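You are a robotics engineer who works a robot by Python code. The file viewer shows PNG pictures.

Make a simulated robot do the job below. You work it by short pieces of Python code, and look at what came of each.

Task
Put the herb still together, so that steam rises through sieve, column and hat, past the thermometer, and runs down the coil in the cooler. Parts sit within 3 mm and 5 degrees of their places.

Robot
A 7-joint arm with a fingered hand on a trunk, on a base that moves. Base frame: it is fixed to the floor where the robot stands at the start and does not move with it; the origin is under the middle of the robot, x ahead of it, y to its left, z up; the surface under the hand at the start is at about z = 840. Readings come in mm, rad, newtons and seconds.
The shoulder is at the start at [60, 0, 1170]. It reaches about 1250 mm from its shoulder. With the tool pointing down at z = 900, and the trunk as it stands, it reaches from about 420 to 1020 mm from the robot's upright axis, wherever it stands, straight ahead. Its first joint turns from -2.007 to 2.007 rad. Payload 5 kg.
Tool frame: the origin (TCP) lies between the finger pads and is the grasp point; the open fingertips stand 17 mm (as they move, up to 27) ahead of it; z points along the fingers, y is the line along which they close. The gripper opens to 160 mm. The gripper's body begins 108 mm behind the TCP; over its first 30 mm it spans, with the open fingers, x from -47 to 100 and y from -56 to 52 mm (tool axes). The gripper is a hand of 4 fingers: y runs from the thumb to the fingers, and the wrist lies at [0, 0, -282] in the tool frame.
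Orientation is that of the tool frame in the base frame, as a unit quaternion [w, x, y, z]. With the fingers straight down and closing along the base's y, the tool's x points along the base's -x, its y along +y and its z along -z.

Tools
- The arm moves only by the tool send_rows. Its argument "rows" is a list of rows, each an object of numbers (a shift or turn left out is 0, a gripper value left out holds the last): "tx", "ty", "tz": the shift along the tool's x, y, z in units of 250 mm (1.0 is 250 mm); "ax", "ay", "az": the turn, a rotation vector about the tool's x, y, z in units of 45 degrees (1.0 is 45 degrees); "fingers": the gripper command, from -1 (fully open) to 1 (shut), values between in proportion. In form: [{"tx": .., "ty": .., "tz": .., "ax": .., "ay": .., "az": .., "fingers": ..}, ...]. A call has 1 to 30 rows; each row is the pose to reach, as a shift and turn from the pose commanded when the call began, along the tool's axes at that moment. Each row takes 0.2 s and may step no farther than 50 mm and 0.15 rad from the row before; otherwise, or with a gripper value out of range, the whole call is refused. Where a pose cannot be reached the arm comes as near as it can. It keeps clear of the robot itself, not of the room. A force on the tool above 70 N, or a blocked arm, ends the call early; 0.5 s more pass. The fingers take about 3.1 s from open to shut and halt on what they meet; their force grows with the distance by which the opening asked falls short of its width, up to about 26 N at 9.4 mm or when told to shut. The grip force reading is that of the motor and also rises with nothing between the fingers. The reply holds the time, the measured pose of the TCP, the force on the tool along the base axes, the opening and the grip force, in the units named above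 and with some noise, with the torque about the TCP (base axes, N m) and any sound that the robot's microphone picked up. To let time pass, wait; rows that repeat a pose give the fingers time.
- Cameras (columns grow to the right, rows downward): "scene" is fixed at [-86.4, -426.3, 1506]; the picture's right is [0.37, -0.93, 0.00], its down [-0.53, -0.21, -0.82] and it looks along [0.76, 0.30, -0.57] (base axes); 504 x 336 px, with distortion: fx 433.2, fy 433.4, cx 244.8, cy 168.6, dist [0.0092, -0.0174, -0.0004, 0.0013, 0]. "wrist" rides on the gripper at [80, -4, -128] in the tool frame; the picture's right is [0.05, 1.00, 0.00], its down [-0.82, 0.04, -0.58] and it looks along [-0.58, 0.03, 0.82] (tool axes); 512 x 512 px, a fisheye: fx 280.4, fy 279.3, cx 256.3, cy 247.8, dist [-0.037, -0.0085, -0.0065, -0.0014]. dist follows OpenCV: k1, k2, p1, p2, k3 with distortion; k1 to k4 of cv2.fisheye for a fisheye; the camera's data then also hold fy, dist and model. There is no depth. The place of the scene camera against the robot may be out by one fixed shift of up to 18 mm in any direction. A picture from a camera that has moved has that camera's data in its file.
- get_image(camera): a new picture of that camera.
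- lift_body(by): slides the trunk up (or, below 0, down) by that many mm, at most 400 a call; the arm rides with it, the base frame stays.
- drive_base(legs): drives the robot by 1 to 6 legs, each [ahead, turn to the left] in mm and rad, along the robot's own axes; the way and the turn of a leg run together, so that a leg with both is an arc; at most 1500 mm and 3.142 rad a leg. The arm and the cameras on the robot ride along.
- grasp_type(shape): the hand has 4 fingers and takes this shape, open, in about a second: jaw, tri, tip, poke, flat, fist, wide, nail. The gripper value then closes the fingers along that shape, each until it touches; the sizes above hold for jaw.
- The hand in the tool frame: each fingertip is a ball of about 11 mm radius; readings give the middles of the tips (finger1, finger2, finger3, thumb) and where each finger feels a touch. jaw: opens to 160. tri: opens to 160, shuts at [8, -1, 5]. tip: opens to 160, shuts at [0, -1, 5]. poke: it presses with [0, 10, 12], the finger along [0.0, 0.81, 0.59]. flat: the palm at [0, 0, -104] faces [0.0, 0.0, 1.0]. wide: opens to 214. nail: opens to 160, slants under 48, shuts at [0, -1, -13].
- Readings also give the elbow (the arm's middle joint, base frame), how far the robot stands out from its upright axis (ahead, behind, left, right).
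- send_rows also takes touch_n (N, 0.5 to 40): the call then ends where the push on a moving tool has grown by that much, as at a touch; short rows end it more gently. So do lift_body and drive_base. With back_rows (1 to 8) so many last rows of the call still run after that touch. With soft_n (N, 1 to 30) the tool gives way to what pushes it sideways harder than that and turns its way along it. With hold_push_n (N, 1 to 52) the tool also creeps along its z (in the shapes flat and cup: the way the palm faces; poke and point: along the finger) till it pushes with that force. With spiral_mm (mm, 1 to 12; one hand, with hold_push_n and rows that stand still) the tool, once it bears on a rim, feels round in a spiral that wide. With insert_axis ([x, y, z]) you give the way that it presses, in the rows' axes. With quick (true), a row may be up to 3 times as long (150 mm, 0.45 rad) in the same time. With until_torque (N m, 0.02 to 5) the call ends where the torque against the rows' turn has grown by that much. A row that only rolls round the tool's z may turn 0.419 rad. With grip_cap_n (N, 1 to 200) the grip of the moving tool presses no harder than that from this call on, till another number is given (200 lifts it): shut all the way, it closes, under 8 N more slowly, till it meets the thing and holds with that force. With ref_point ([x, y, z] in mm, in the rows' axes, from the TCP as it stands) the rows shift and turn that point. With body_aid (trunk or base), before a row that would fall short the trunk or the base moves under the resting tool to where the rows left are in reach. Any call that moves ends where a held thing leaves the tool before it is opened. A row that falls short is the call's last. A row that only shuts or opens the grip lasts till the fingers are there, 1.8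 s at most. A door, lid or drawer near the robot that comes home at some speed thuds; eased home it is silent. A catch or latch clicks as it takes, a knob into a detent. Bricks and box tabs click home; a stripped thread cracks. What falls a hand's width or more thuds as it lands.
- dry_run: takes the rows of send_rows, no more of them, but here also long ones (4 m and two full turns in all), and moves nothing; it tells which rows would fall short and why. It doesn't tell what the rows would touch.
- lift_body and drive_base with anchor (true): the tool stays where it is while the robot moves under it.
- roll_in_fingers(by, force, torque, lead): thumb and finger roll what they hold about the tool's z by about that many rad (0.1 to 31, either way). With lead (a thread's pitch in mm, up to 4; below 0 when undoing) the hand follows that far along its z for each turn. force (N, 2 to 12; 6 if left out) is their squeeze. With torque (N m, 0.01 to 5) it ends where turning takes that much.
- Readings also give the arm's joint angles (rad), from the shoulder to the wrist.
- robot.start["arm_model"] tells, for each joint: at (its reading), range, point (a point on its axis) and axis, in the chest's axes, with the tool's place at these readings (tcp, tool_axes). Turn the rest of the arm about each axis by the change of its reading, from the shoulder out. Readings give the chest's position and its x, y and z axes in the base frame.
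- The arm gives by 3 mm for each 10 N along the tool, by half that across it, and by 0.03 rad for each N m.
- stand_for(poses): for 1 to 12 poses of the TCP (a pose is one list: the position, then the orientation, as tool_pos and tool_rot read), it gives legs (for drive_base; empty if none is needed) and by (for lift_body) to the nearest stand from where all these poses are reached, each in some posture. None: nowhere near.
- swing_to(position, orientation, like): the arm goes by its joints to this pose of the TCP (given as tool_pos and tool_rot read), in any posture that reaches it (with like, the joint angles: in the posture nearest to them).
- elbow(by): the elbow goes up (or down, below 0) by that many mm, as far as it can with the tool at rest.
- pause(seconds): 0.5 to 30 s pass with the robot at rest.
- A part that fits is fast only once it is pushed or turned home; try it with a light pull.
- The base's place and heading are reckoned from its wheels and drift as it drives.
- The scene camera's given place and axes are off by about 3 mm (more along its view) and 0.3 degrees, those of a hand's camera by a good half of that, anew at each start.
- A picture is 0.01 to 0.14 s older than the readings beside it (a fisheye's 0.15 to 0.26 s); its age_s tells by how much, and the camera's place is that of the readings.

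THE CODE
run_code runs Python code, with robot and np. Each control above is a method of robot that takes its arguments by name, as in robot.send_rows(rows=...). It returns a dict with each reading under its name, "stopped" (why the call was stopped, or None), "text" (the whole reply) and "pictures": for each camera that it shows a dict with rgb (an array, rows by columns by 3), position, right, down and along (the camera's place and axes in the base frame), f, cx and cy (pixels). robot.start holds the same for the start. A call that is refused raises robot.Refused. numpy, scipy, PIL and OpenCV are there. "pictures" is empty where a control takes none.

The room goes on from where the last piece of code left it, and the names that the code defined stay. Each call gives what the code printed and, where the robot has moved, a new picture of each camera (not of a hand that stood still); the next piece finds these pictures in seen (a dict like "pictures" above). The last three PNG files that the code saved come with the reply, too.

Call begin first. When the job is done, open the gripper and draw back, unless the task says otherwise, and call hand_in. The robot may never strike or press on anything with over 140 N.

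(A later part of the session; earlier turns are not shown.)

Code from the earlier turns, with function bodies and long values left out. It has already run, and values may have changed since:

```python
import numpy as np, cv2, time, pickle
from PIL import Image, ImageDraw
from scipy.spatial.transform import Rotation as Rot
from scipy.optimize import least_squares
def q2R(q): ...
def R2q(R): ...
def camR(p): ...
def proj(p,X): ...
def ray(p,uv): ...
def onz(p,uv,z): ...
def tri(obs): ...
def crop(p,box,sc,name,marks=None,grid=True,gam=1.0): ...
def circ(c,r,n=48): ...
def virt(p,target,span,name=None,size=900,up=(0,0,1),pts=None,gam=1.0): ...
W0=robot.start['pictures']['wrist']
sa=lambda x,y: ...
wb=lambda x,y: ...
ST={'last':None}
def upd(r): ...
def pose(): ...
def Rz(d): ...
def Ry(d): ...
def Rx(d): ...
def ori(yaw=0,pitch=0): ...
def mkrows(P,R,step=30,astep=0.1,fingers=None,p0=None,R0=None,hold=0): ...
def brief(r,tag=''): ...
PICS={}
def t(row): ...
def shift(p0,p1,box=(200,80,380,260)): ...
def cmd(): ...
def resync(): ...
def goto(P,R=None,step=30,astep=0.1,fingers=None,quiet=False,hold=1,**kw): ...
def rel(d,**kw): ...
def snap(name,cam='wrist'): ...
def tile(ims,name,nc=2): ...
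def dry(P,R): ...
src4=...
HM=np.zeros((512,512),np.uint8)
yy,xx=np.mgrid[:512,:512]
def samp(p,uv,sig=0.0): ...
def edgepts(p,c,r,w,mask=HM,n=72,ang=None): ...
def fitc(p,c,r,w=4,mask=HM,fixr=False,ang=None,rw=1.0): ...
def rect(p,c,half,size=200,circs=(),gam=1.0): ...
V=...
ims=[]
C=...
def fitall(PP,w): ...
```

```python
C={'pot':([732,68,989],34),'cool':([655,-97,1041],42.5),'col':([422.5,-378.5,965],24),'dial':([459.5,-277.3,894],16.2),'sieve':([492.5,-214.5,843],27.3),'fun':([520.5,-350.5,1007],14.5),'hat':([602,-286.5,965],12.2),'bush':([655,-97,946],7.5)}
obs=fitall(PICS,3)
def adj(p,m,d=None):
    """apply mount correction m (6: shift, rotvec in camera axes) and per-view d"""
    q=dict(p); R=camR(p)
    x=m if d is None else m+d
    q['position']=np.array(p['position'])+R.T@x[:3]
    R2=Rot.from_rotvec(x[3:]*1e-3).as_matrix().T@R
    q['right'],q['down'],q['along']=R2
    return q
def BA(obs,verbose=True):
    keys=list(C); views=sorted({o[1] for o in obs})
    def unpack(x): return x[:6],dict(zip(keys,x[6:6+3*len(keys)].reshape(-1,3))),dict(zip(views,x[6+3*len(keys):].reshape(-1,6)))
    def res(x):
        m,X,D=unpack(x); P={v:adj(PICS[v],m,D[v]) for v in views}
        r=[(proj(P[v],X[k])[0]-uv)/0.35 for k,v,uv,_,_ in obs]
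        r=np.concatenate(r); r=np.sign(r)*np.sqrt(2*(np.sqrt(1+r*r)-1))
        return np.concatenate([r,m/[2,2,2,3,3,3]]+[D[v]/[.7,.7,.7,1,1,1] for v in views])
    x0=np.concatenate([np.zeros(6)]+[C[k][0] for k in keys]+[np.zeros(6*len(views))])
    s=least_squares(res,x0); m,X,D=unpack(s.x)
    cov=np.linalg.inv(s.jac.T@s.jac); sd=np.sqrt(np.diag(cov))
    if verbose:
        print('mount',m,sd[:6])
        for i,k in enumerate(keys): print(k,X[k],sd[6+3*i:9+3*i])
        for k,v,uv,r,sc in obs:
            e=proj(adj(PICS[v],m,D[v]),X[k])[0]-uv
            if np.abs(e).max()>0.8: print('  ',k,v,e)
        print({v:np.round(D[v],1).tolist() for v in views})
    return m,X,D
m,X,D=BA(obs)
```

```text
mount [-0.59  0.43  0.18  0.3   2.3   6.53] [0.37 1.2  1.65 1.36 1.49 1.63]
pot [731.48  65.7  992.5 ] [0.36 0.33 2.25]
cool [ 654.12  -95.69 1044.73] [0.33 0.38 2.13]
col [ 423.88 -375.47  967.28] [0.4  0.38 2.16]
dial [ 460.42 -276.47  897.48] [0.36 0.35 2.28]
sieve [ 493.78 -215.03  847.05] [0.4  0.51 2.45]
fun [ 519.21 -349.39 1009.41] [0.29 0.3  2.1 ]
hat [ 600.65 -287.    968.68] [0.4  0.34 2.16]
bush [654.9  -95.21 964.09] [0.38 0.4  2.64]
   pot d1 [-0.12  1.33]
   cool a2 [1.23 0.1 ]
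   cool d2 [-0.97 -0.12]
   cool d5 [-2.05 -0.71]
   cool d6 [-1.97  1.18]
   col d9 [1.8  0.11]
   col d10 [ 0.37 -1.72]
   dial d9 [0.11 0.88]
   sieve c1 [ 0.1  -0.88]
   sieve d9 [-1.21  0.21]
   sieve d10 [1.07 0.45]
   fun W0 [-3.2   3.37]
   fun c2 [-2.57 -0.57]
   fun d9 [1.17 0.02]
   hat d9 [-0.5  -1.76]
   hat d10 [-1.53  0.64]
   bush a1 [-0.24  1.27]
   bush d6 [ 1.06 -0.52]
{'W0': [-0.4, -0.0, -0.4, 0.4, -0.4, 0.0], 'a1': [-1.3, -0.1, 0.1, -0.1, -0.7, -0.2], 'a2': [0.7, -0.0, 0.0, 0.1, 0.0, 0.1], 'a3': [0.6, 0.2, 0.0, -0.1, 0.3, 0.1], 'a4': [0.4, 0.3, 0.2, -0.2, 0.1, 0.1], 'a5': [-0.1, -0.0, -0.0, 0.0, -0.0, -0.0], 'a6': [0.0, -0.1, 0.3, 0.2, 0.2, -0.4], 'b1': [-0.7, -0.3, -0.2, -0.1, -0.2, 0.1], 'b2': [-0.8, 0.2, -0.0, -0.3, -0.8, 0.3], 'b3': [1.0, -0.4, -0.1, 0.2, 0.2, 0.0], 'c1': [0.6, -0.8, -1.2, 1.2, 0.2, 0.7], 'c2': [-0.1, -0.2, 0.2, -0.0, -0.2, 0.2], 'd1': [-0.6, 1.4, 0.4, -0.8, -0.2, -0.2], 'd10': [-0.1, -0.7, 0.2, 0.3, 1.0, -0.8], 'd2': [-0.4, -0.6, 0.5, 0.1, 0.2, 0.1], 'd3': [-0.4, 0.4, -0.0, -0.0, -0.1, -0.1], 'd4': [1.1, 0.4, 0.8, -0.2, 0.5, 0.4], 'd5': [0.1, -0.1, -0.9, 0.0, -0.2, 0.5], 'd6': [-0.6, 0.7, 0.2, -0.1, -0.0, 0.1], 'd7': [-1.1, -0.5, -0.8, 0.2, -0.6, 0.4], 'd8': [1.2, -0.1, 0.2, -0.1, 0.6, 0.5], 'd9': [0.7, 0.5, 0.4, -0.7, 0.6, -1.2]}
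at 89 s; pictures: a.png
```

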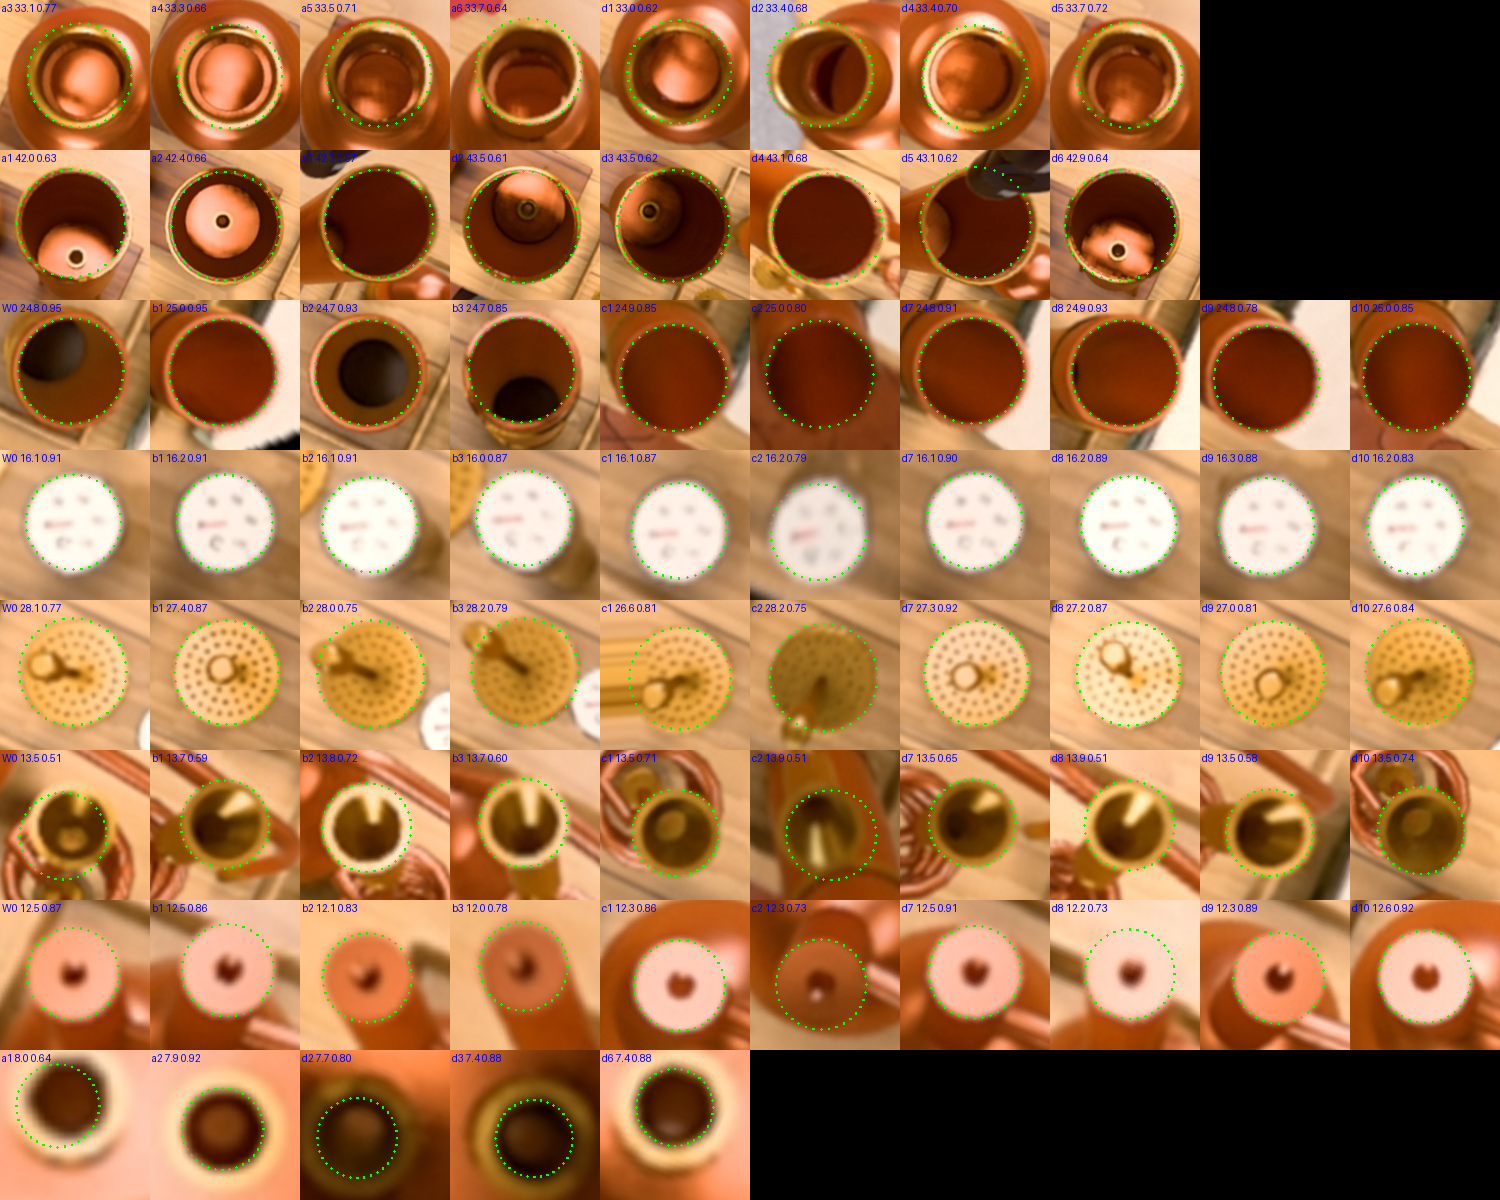

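```python
_snap=snap
def snap(name,cam='wrist',wait=0.6):
    if wait: upd(robot.pause(seconds=wait))
    return _snap(name,cam)
L=[([480,-300,1060],-205),([450,-260,1060],-205),([500,-300,1060],-115),([470,-400,1060],-115),([500,-300,1060],-25),([580,-330,1060],-25),([500,-300,1060],65),([500,-230,1060],65)]
for i,(P,y) in enumerate(L):
    goto(P,ori(y),quiet=True); snap('e%d'%i)
goto([520,-230,1110],ori(65),quiet=True)
L=[([675,-50,1110],65),([750,110,1110],65),([760,50,1110],-25),([690,-110,1110],-25),([650,-100,1110],-25),([640,-130,1110],-115),([715,30,1110],-115),([700,80,1110],-205),([620,-80,1110],-205),([660,-40,1110],-205)]
for i,(P,y) in enumerate(L):
    goto(P,ori(y),quiet=True); snap('f%d'%i)
goto([660,-100,1110],ori(-25))
C={'pot':([731.5,65.7,992],33),'cool':([654.5,-95.5,1044],42),'col':([423.9,-375.5,967],24.7),'dial':([460.4,-276.5,897],16),'sieve':([493.8,-215,846],27.2),'fun':([519.2,-349.4,1009],13.3),'hat':([600.6,-287,968],12.2),'bush':([654.9,-95.2,960],7.2)}
V={'pot':['f0','f1','f2','f3','f6','f7','f9'],'cool':['f0','f3','f4','f5','f6','f8','f9'],'bush':['f0','f3','f4','f5','f8','f9']}
for k in ['col','dial','sieve','fun','hat']: V[k]=['e%d'%i for i in range(8)]
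obs=fitall({k:adj(p,m) for k,p in PICS.items()},2.5)
m,X,D=BA(obs)
```

```text
t 146.5 pos [662.2, -101.6, 1110.3] z [0.002, -0.002, -1.0] y [0.424, 0.906, -0.002] F [-0.8, 0.2, -0.2] T [-0.01, -0.01, 0.03] gap 160.1 0.0 
     err [ 2.2 -1.6  0.3] [-0.002, -0.002, -0.001]
mount [ 0.16 -0.48 -0.37  0.07  2.1   4.41] [0.31 1.19 1.64 1.26 1.47 1.81]
pot [731.6   66.6  991.61] [0.36 0.38 2.21]
cool [ 654.46  -96.91 1042.23] [0.32 0.33 2.17]
col [ 424.23 -375.83  967.13] [0.57 0.55 2.43]
dial [ 460.8  -276.65  897.85] [0.39 0.35 2.74]
sieve [ 493.69 -215.66  850.22] [0.37 0.67 3.1 ]
fun [ 520.47 -348.83 1009.21] [0.32 0.4  2.29]
hat [ 600.86 -286.51  969.14] [0.69 0.37 2.45]
bush [654.76 -97.1  958.36] [0.34 0.36 2.55]
   pot f0 [-1.69 -0.31]
   cool f9 [ 2.35 -0.35]
   fun e2 [-1.56  0.82]
   fun e4 [-1.42 -0.15]
   fun e6 [-1.54 -0.72]
   bush f9 [-0.81  0.42]
{'e0': [-0.2, -0.3, 0.6, 0.1, 0.0, 0.2], 'e1': [0.1, 0.2, -0.2, -0.3, 0.2, -0.1], 'e2': [-0.6, -0.7, -0.2, 0.6, 0.0, -0.1], 'e3': [-0.1, -0.6, -0.1, -0.0, -0.1, -0.0], 'e4': [-1.1, 0.6, -0.1, -0.6, -0.5, 0.5], 'e5': [0.1, 0.5, -0.0, 0.0, -0.1, -0.2], 'e6': [0.0, 0.1, -0.3, -0.1, 0.2, -0.0], 'e7': [-0.1, -0.3, -0.0, 0.2, -0.0, 0.0], 'f0': [0.3, 0.2, 0.5, 0.1, -0.3, 0.4], 'f1': [0.9, -0.1, -0.1, 0.1, 0.4, 0.2], 'f2': [1.1, 0.8, 0.3, -0.4, 0.5, 0.2], 'f3': [0.1, -0.0, -0.2, 0.1, 0.2, -0.1], 'f4': [-0.3, -0.0, 0.1, -0.1, -0.2, -0.1], 'f5': [-0.6, 0.4, 0.1, -0.1, -0.2, -0.1], 'f6': [-0.3, 0.3, 0.4, -0.1, 0.0, -0.5], 'f7': [0.5, 0.1, 0.1, -0.1, 0.2, 0.1], 'f8': [0.1, -0.3, -0.1, 0.2, 0.1, 0.1], 'f9': [-0.1, -1.0, -0.8, 0.4, -0.4, -0.0]}
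at 147 s; pictures: scene, wrist, a.png
```

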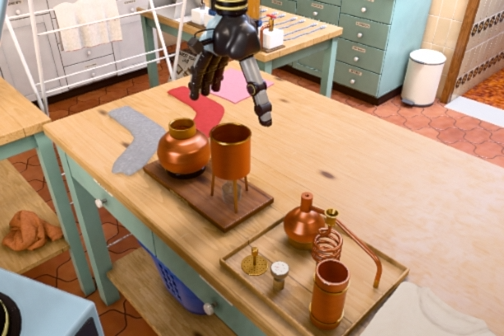

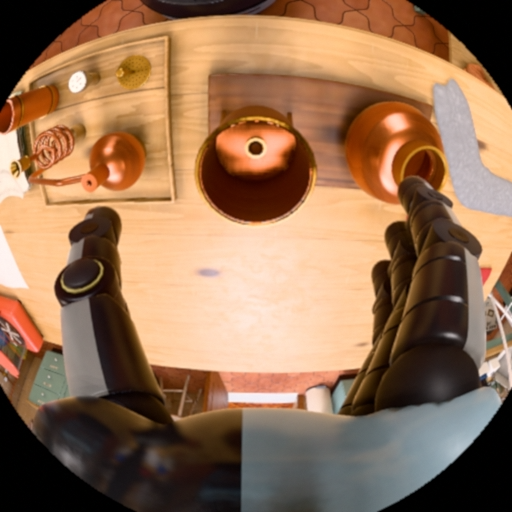

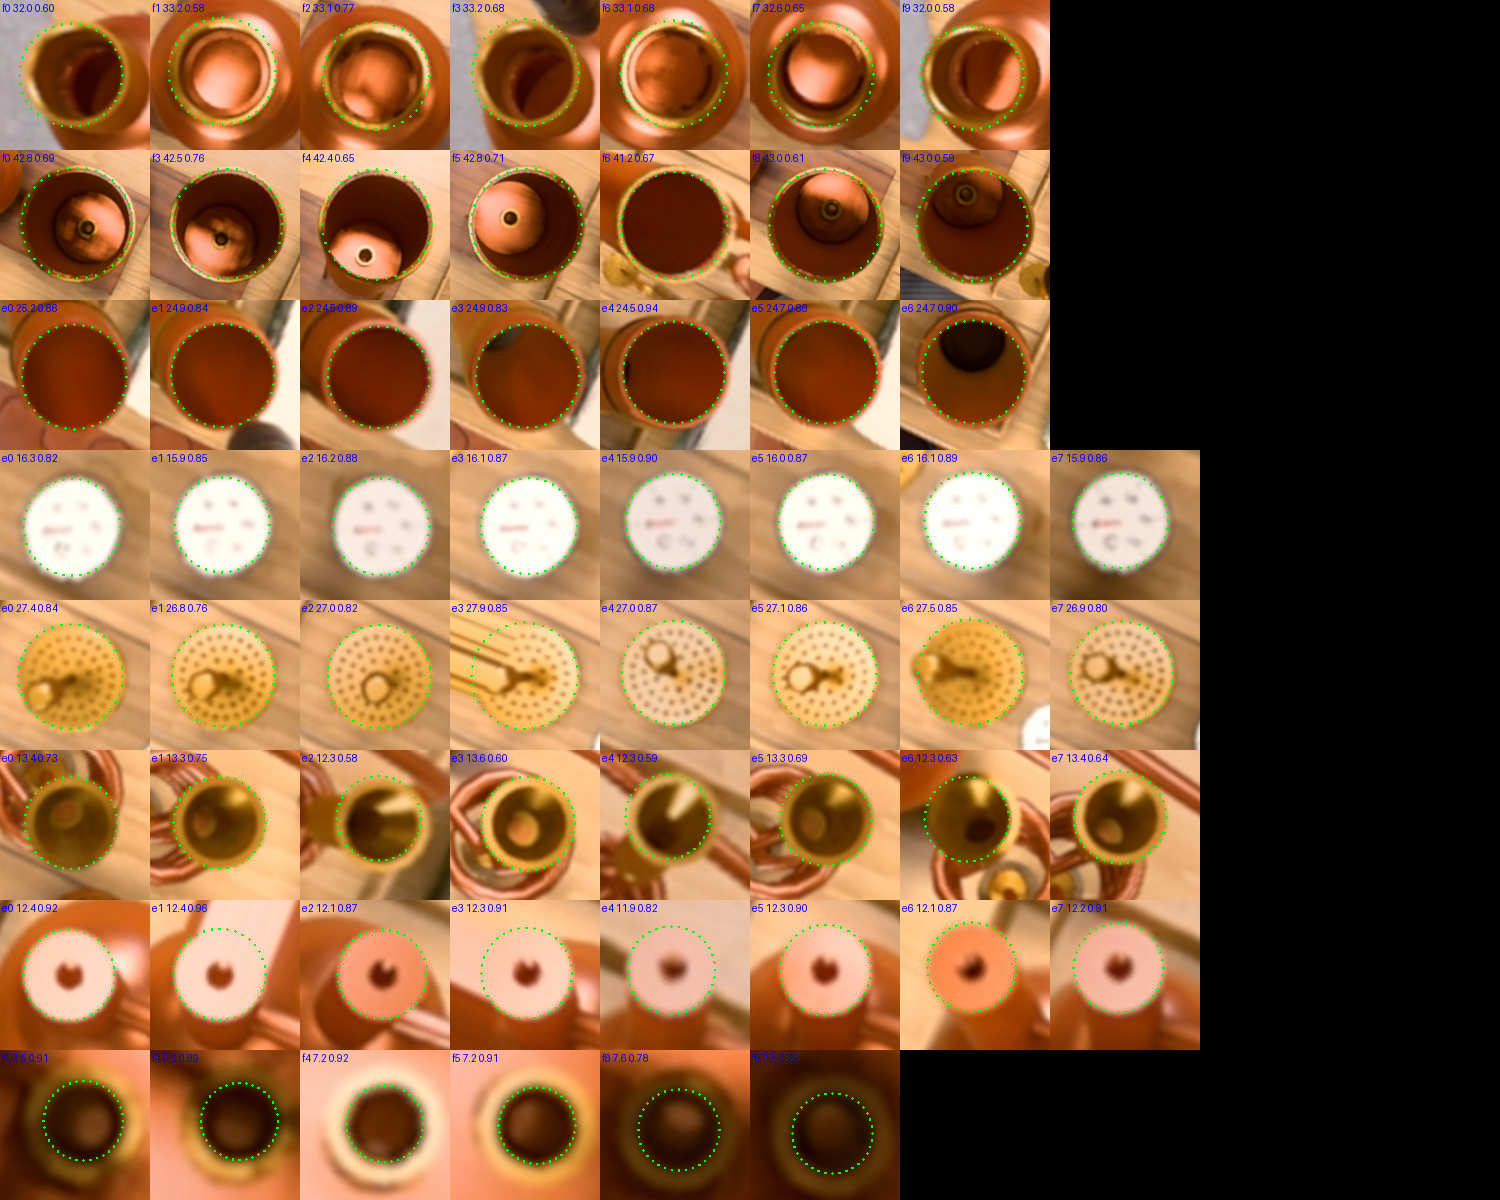

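```python
M=m.copy()
def A(name): return adj(PICS[name],M,D.get(name))
def side(p,c,z0,z1,half,sc=6,dirn=None,gam=1.0):
    c=np.array(c[:2],float); a=c-np.array(p['position'][:2]); a/=np.linalg.norm(a)
    rt=np.array([a[1],-a[0]]) if dirn is None else np.array(dirn)
    if np.isscalar(half): half=(-half,half)
    u=np.arange(half[0],half[1],1/sc); z=np.arange(z1,z0,-1/sc); U,Z=np.meshgrid(u,z)
    P=np.stack([c[0]+U*rt[0],c[1]+U*rt[1],Z],-1)
    uv=proj(p,P.reshape(-1,3)).reshape(U.shape+(2,))
    im=Image.fromarray((255*np.clip(samp(p,uv)/255,0,1)**gam).astype(np.uint8)); d=ImageDraw.Draw(im)
    for zz in range(int(np.ceil(z0/10)*10),int(z1),10):
        y=(z1-zz)*sc; d.text((0,y-5),str(zz),fill=(0,255,255))
        for uu in range(int(np.ceil(half[0]/10)*10),int(half[1]),10):
            x=(uu-half[0])*sc; d.ellipse([x-1,y-1,x+1,y+1],fill=(0,255,255) if uu else (0,255,0))
    for uu in range(int(np.ceil(half[0]/10)*10),int(half[1]),10): d.text(((uu-half[0])*sc-5,0),str(uu),fill=(0,255,255))
    return im
def hcat(ims,name):
    T=Image.new('RGB',(sum(i.size[0] for i in ims),max(i.size[1] for i in ims))); x=0
    for i in ims: T.paste(i,(x,0)); x+=i.size[0]
    T.save(name)
hcat([side(A('c4'),X['hat'],820,1020,50),side(A('c4'),X['col'],820,1020,40),side(A('c5'),X['fun'],820,1020,35),side(A('c4'),X['dial'],820,1020,25)],'a.png')
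dv=np.array([np.cos(np.radians(65)),np.sin(np.radians(65))])
side(A('c4'),X['hat'],820,980,(-200,50),dirn=dv).save('b.png')
hcat([side(A('c8'),X['pot'],830,1060,75,5),side(A('c8'),X['cool'],830,1060,60,5)],'c.png')
```

```text
at 147 s; pictures: a.png, b.png, c.png
```

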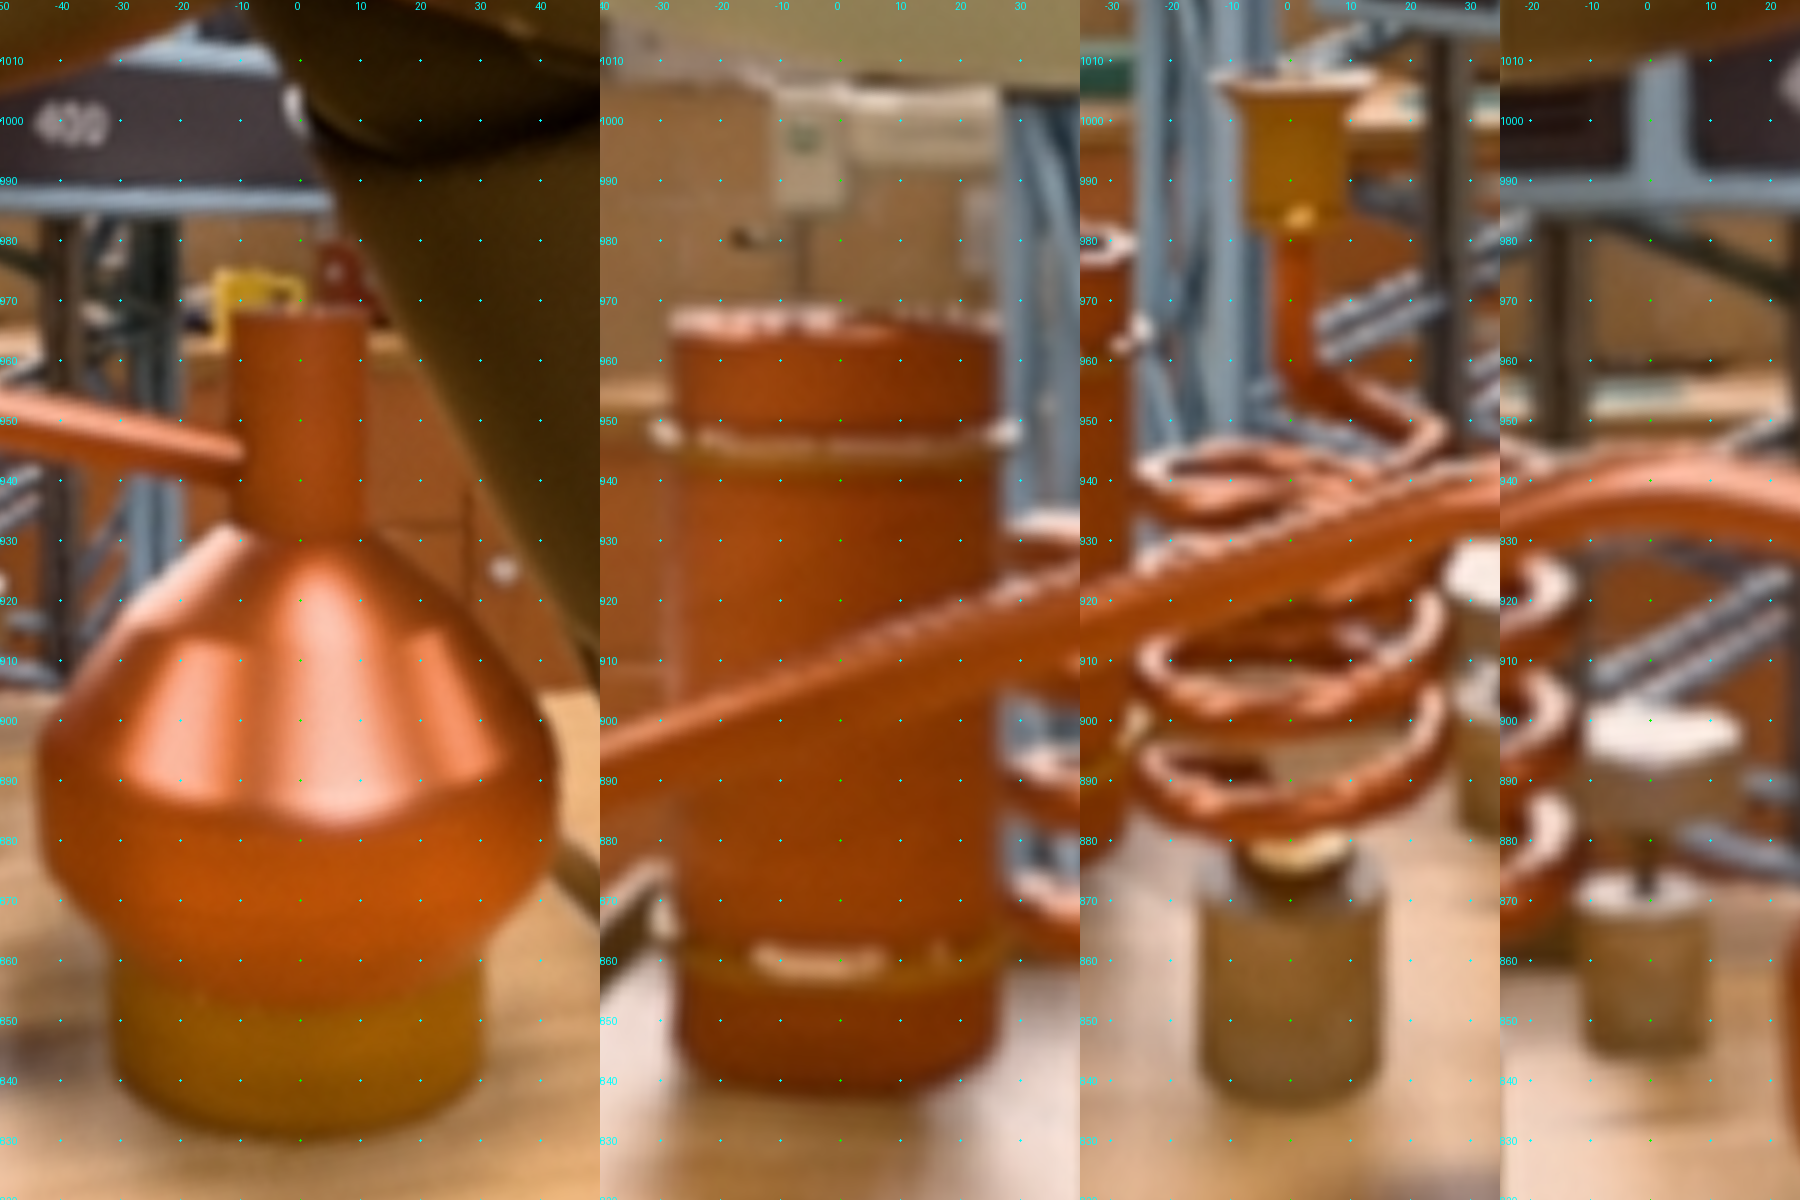

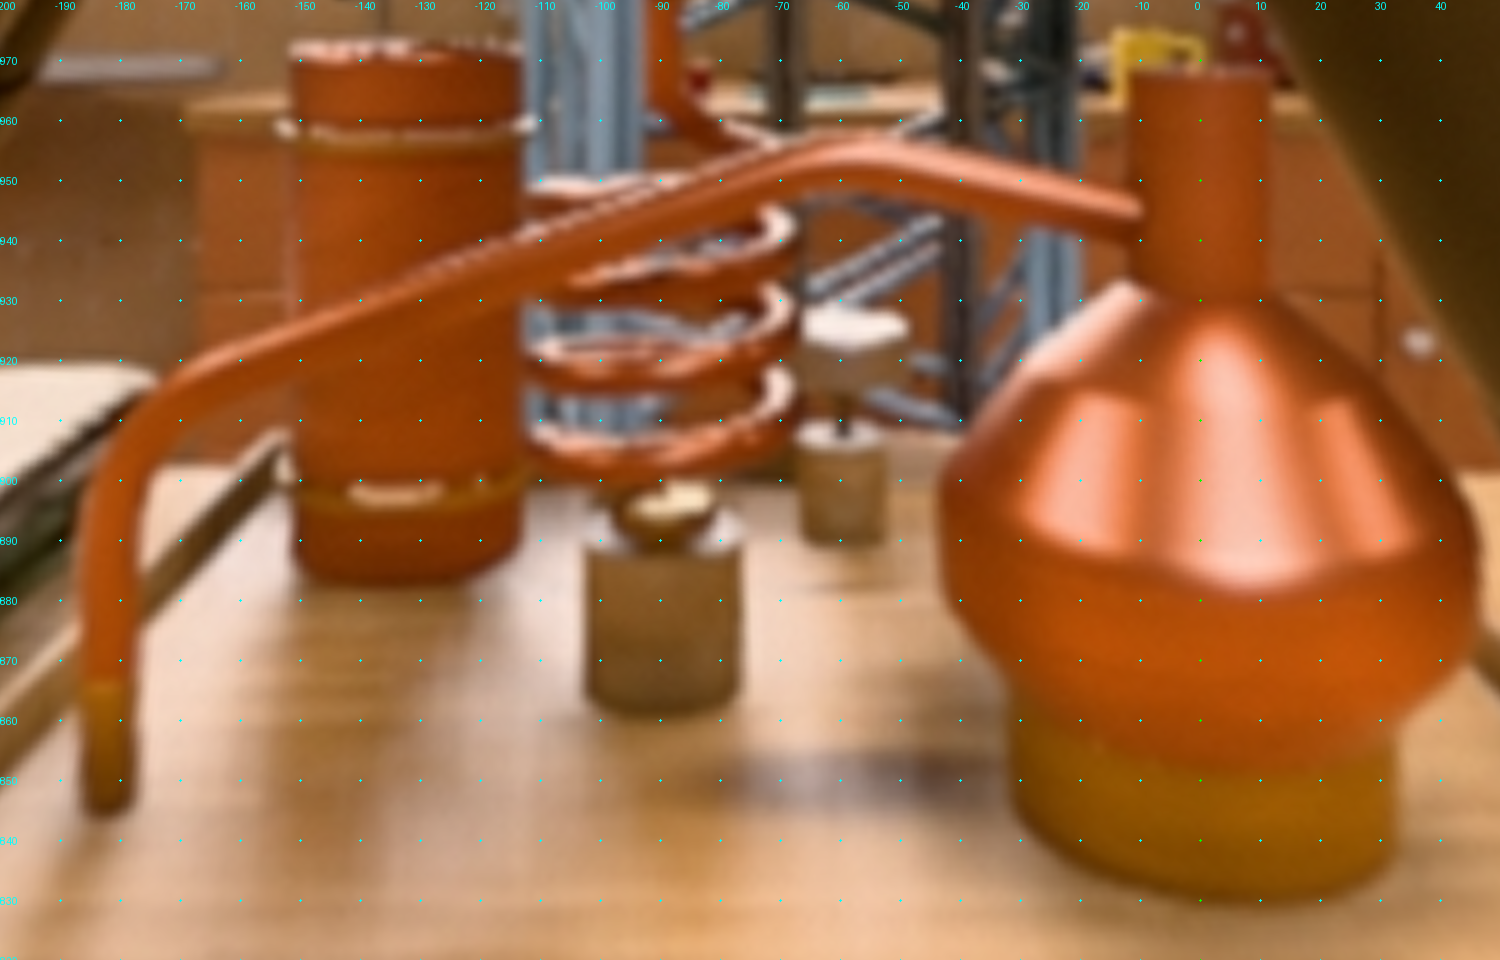

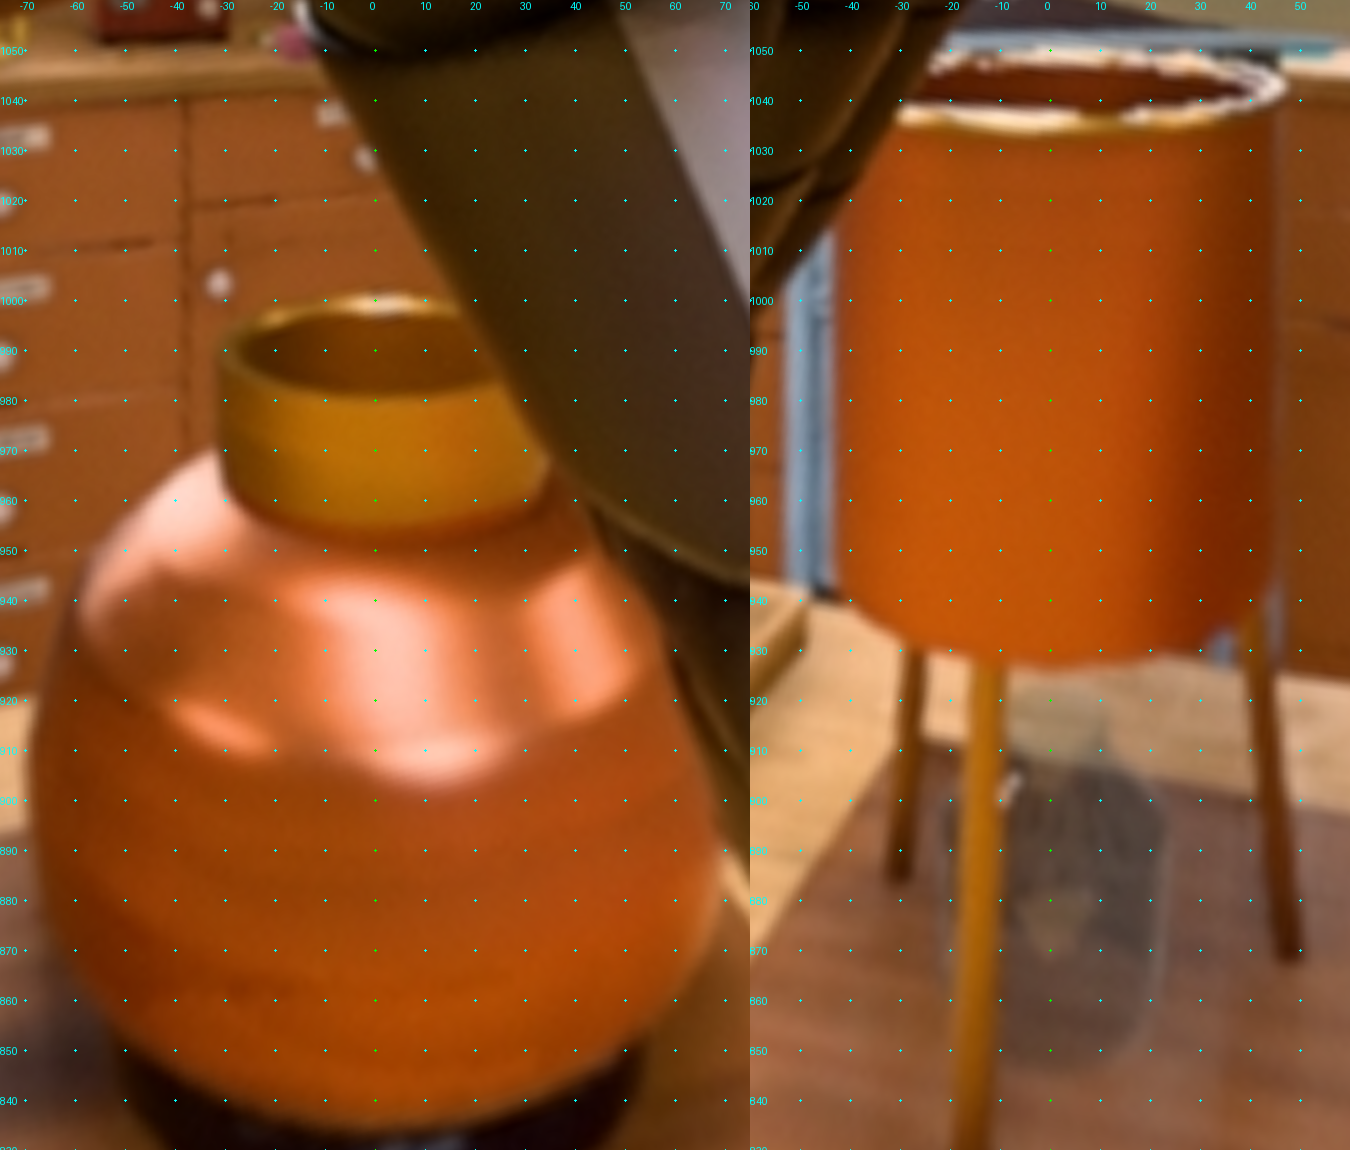

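```python
goto([520,-200,1110],ori(-25),quiet=True)
def grip(v,n=1,**kw):
    r=upd(robot.send_rows(rows=[{'fingers':float(v)}]*n,**kw)); return r
def gv(gap): return 1-2*gap/160
ims=[]
for sh in ['tri','tip','jaw']:
    r=upd(robot.grasp_type(shape=sh)); print(sh,r['finger_gap'],r['fingertips'])
    for g in (80,55,24,12):
        r=grip(gv(g),2); print('  ',g,r['finger_gap'],r['finger_force'],r['fingertips'])
        if g in(55,12): ims.append(Image.fromarray(snap('t_%s_%d'%(sh,g))['rgb']))
tile(ims,'a.png',2)
print(r['text'])
```

```text
tri 160.1 [[29.5, 90.5, 5.6], [0.7, 89.9, 5.6], [-30.0, 121.8, -11.8], [-0.2, -92.7, 3.9]]
   80 79.6 0.1 [[30.9, 49.8, 6.2], [-0.1, 49.8, 5.9], [-30.0, 124.1, -14.1], [-0.3, -52.7, 3.1]]
   55 55.5 0.1 [[29.9, 37.4, 5.9], [-0.3, 37.8, 5.9], [-30.2, 123.5, -14.9], [-0.5, -41.0, 3.9]]
   24 23.4 0.2 [[29.5, 21.9, 7.3], [-0.4, 22.0, 6.6], [-29.5, 123.4, -12.7], [-0.2, -23.5, 4.2]]
   12 11.5 0.1 [[30.2, 16.0, 5.5], [-0.5, 16.2, 5.8], [-29.9, 119.7, -9.5], [-0.1, -18.7, 3.3]]
tip 159.6 [[30.1, 119.3, -9.8], [0.4, 87.9, 7.0], [-30.1, 124.2, -14.3], [-0.4, -86.5, 6.4]]
   80 80.5 0.0 [[29.2, 121.4, -11.4], [-0.1, 49.9, 6.3], [-30.9, 121.7, -11.9], [0.6, -52.7, 3.4]]
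   55 54.1 0.0 [[29.9, 122.2, -12.7], [0.2, 37.9, 6.1], [-30.1, 123.5, -12.3], [-0.4, -39.7, 4.1]]
   24 24.5 0.0 [[30.1, 125.7, -14.5], [-0.4, 22.2, 6.0], [-30.1, 119.5, -11.3], [-0.3, -24.6, 3.9]]
   12 12.1 0.0 [[30.0, 122.7, -13.9], [0.2, 13.3, 4.7], [-29.7, 124.5, -14.3], [0.2, -16.6, 3.5]]
jaw 159.8 [[29.5, 90.7, 6.1], [-0.2, 85.8, 7.1], [-30.1, 95.2, 4.7], [0.5, -88.4, 6.8]]
   80 80.2 0.0 [[30.4, 50.3, 6.3], [-0.9, 49.3, 5.8], [-30.4, 49.6, 7.0], [0.3, -52.7, 3.5]]
   55 53.7 0.0 [[29.8, 37.6, 5.6], [-0.3, 38.5, 5.8], [-29.5, 37.4, 6.6], [0.1, -37.8, 4.2]]
   24 24.7 0.0 [[29.8, 22.5, 6.4], [0.9, 22.6, 5.2], [-29.9, 23.4, 5.8], [-0.4, -23.8, 3.3]]
   12 12.0 0.0 [[29.6, 16.6, 6.7], [0.2, 17.2, 6.8], [-29.5, 17.2, 6.0], [-0.4, -17.7, 4.3]]
time_s: 175.9
tool_pos: [521.4, -199.3, 1107.8]
tool_rot: [0.001, 0.219, 0.976, -0.002]
ft_force: [-0.4, -0.6, -0.4]
mean force: [0.17, 0.23, 0.04]
torque: [-0.05, 0.01, 0.0]
finger_gap: 12.0
finger_force: 0.0
shape: jaw
fingertips: [[29.6, 16.6, 6.7], [0.2, 17.2, 6.8], [-29.5, 17.2, 6.0], [-0.4, -17.7, 4.3]]
joint angles: [0.686, 0.169, 0.304, 2.114, -0.068, 0.866, -1.47]
elbow: [163.1, -68.9, 1652.2]
joints allow a turn about the tool's z of: [4.538, -1.571]
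trunk travel left (down, up): [-525.0, 465.0]
robot x, y, heading: [1.8, 1.0, 0.002]
stands out: [589.0, 310.0, 350.0, 350.0]
chest position: [0.5, 0.2, 1169.7]
chest axes: [[1.0, 0.0, -0.0001], [0.0, 1.0, 0.0], [0.0001, 0.0, 1.0]]
at 177 s; pictures: scene, wrist, a.png
```

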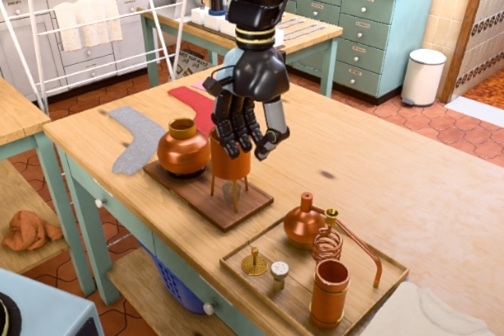

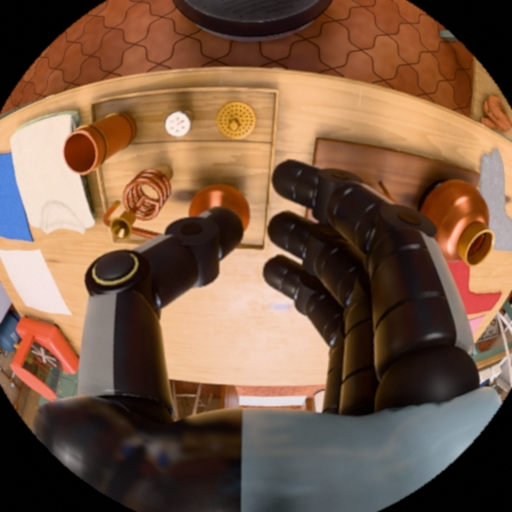

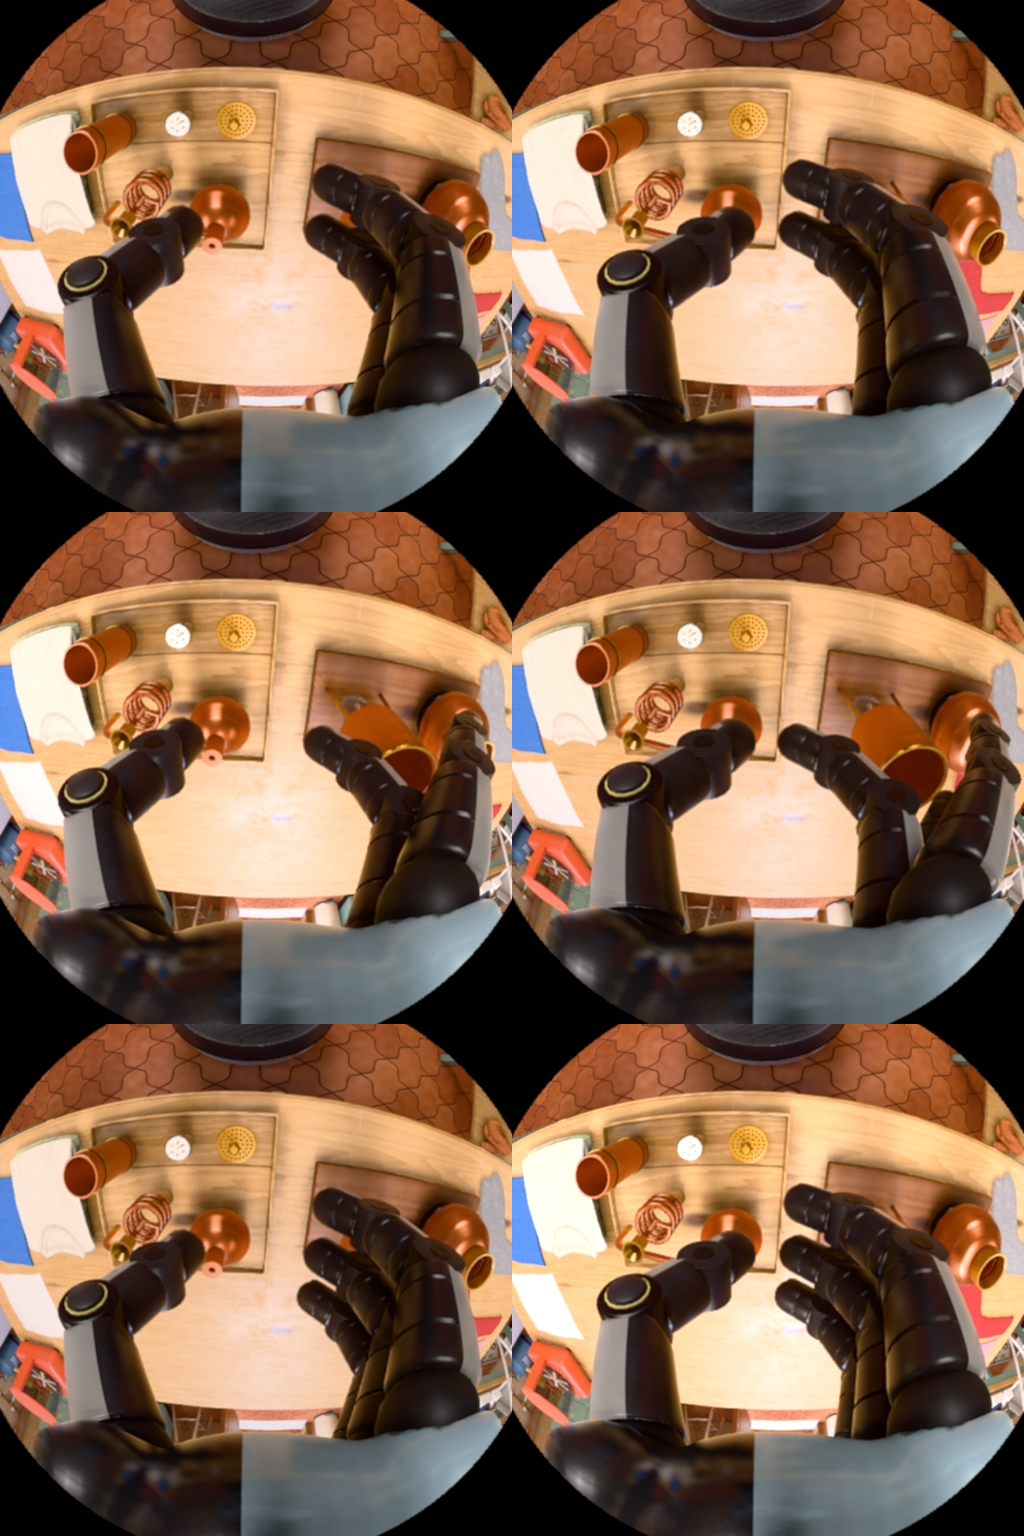

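```python
hcat([side(A(v),X['sieve'],820,910,32,8) for v in ['c2','b3','f4']],'a.png')
hcat([side(A(v),X['sieve'],820,910,32,8) for v in ['e0','e6','f8']],'b.png')
ims=[]
for v in ['a4','f1','f6','a5','a6','f9']:
    ims.append(rect(A(v),[731.6,66.6,968],36,400,[([731.6,66.6,968],24),([731.6,66.6,968],29)],gam=0.7))
tile(ims,'c.png',3)
```

```text
at 177 s; pictures: a.png, b.png, c.png
```

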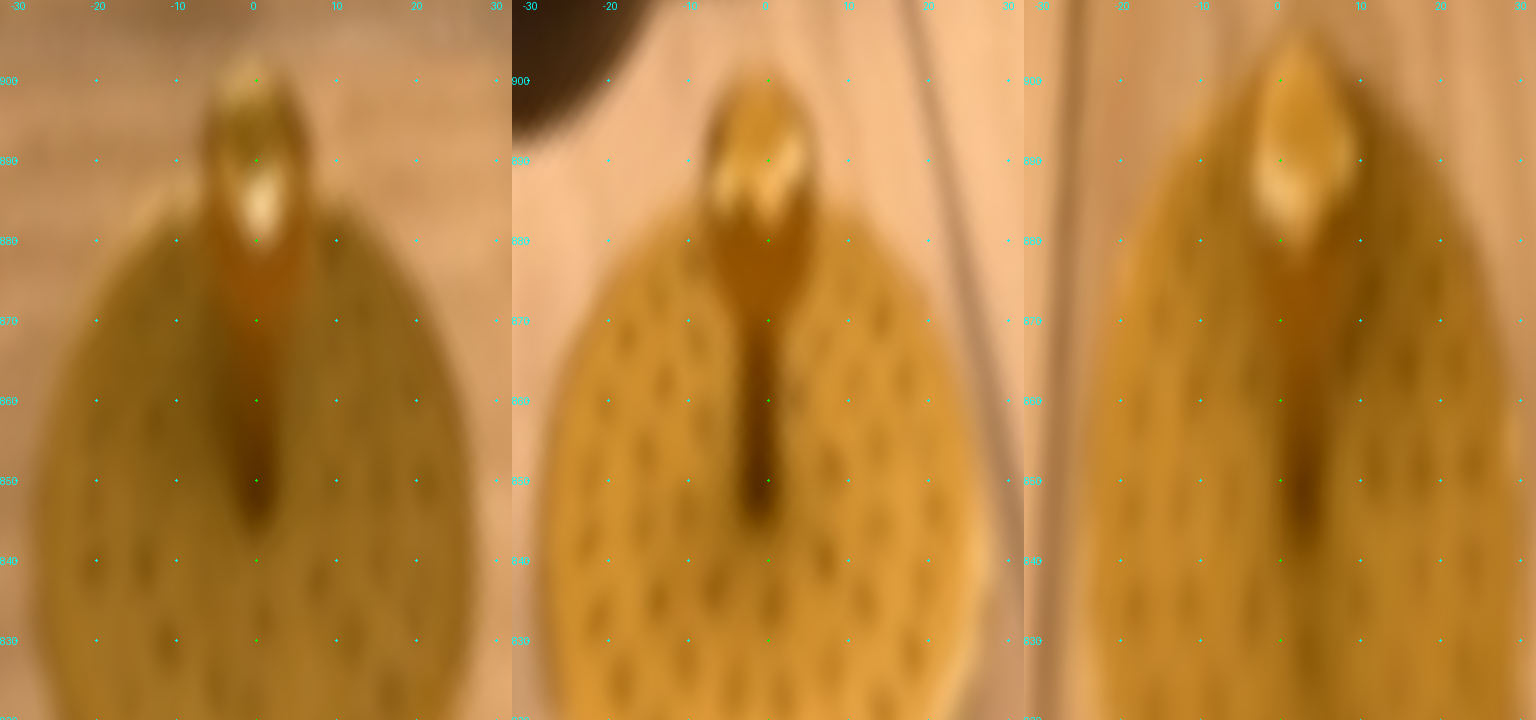

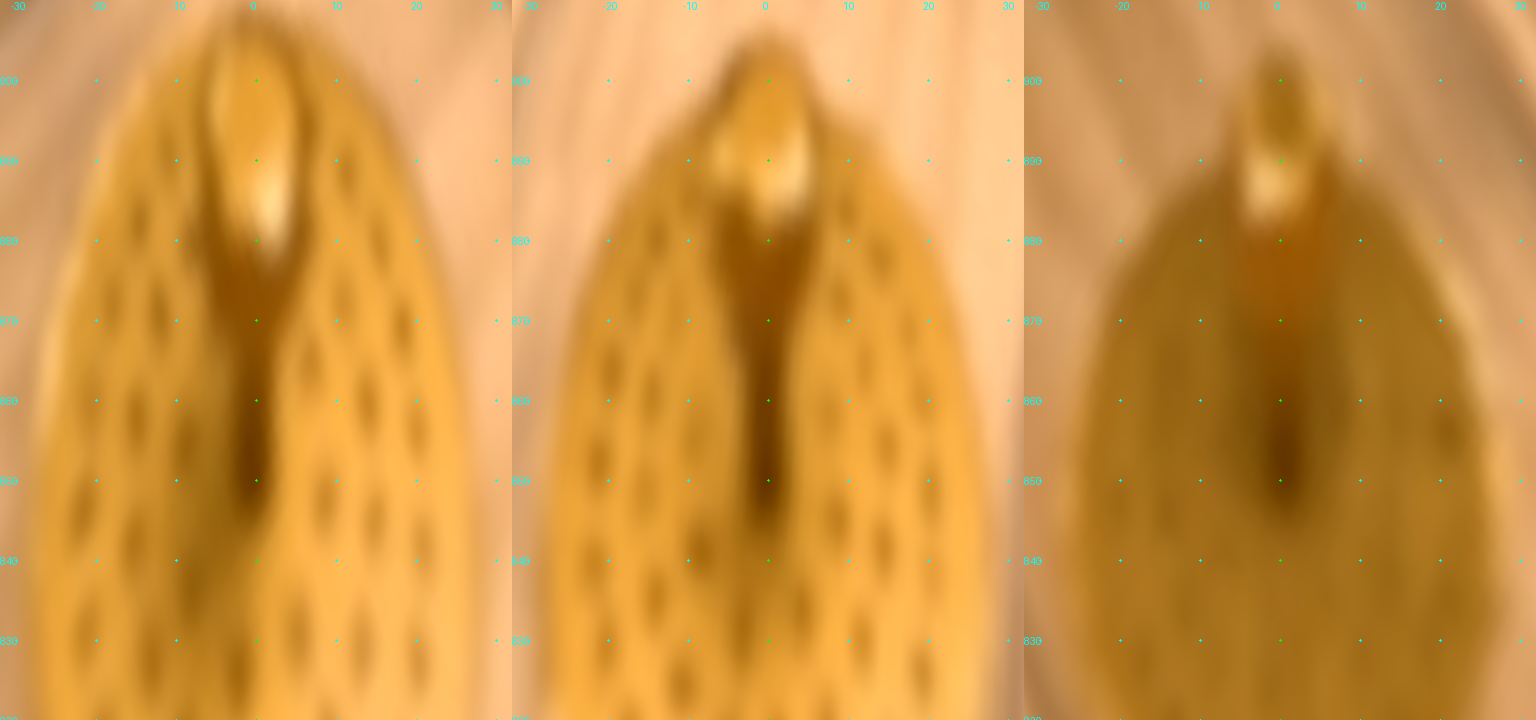

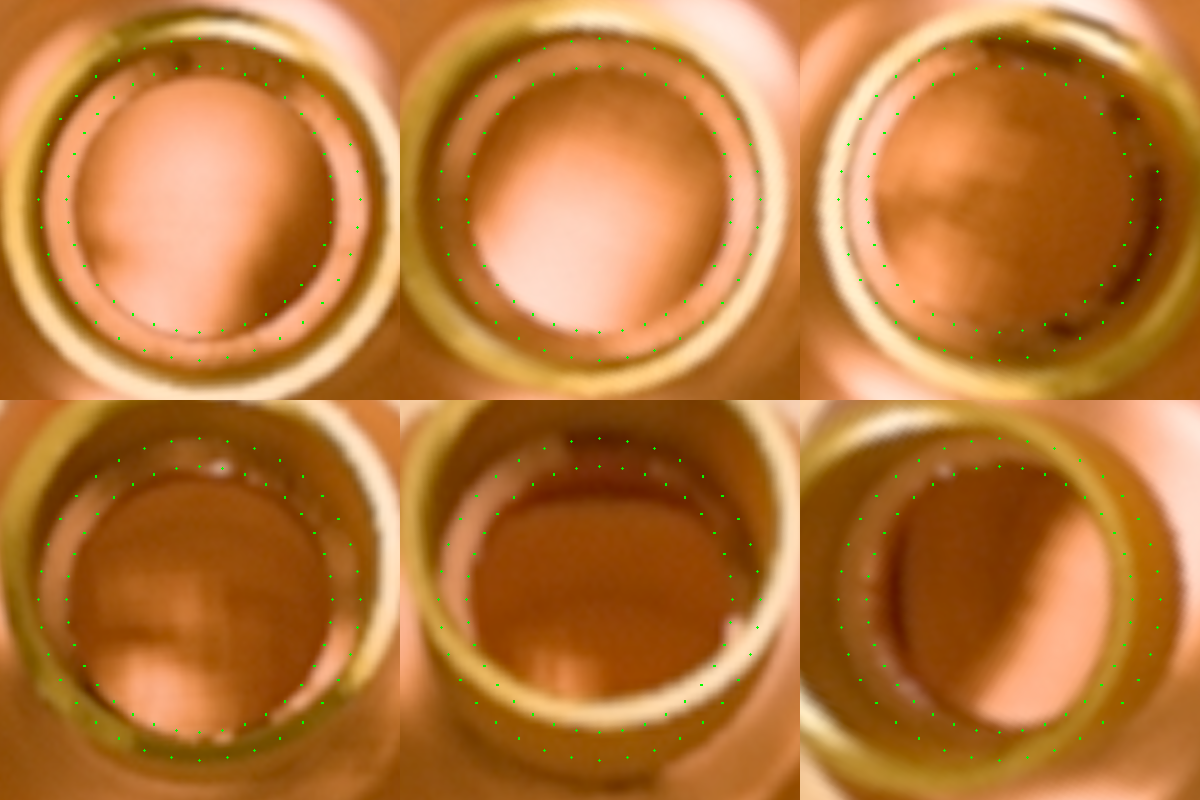

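```python
src5=r'''
_vs=[p for k,p in PICS.items() if 'tp' in p and k[0] in 'ef']
CT=np.mean([p['tR'].T@(p['position']-p['tp']) for p in _vs],0)
CRT=Rot.from_matrix([camR(p)@p['tR'] for p in _vs]).mean().as_matrix()
def cam_at(p,P,R):
    q=dict(p); q['position']=np.array(P)+R@CT; q['right'],q['down'],q['along']=CRT@R.T
    return adj(q,M)
def est(p):
    R=(CRT.T@camR(p)).T; P=(p['tp']+(np.array(p['position'])-R@CT))/2
    return P,R
def E(p):
    if isinstance(p,str): p=PICS[p]
    return cam_at(p,*est(p))
def report(p):
    P,R=est(p); print('est',P,'cmd',p['cp'],'diff',P-p['cp'],'rot',np.round(Rot.from_matrix(R@p['cR'].T).as_rotvec()*1e3,1))
def tcp_for(G,R,g): return np.array(G,float)-R@np.array(g,float)
'''
open('cam.py','w').write(src5); exec(src5)
print(CT,CRT.round(4).tolist())
upd(robot.grasp_type(shape='tip'))
RS=ori(35)@Rx(-3.3); gS=[0,-0.9,4.9]
GS=np.array([493.7,-215.6,887.0])
goto(tcp_for(GS+[0,0,200],RS,gS),RS,fingers=gv(36),quiet=True); grip(gv(36),2)
goto(tcp_for(GS+[0,0,70],RS,gS),RS,step=20)
p=snap('s1'); report(p); print(ST['last']['fingertips'])
f=fitc(E(p),[493.7,-215.6,848],27.2,w=3,mask=None); print(f)
virt(E(p),GS,160,'a.png',up=(1,0,0),pts=np.vstack([circ([493.7,-215.6,848],27.2),circ([493.7,-215.6,894],6.5,16)]));
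```

```text
[  80.17   -4.12 -128.12] [[0.0518, 0.9987, -0.0008], [-0.8158, 0.0419, -0.5768], [-0.576, 0.0305, 0.8169]]
 t 182.9 pos [494.3, -215.2, 962.8] z [-0.032, 0.042, -0.999] y [-0.568, 0.821, 0.053] F [0.4, -0.5, 0.1] T [-0.06, 0.02, -0.02] gap 37.2 0.0 
     err [ 0.95 -0.1   0.86] [-0.005, -0.001, -0.005]
est [ 494.81 -214.52  963.21] cmd [ 493.35 -215.1   961.94] diff [1.47 0.57 1.27] rot [-4.3 -3.7 -6.7]
[[30.1, 124.5, -14.7], [0.1, 27.7, 5.7], [-30.1, 122.4, -13.1], [0.0, -31.5, 3.8]]
(array([ 492.88, -215.9 ,  848.  ]), np.float64(27.825), np.float64(0.7380372955560078), np.float64(1.0))
at 183 s; pictures: scene, wrist, a.png
```

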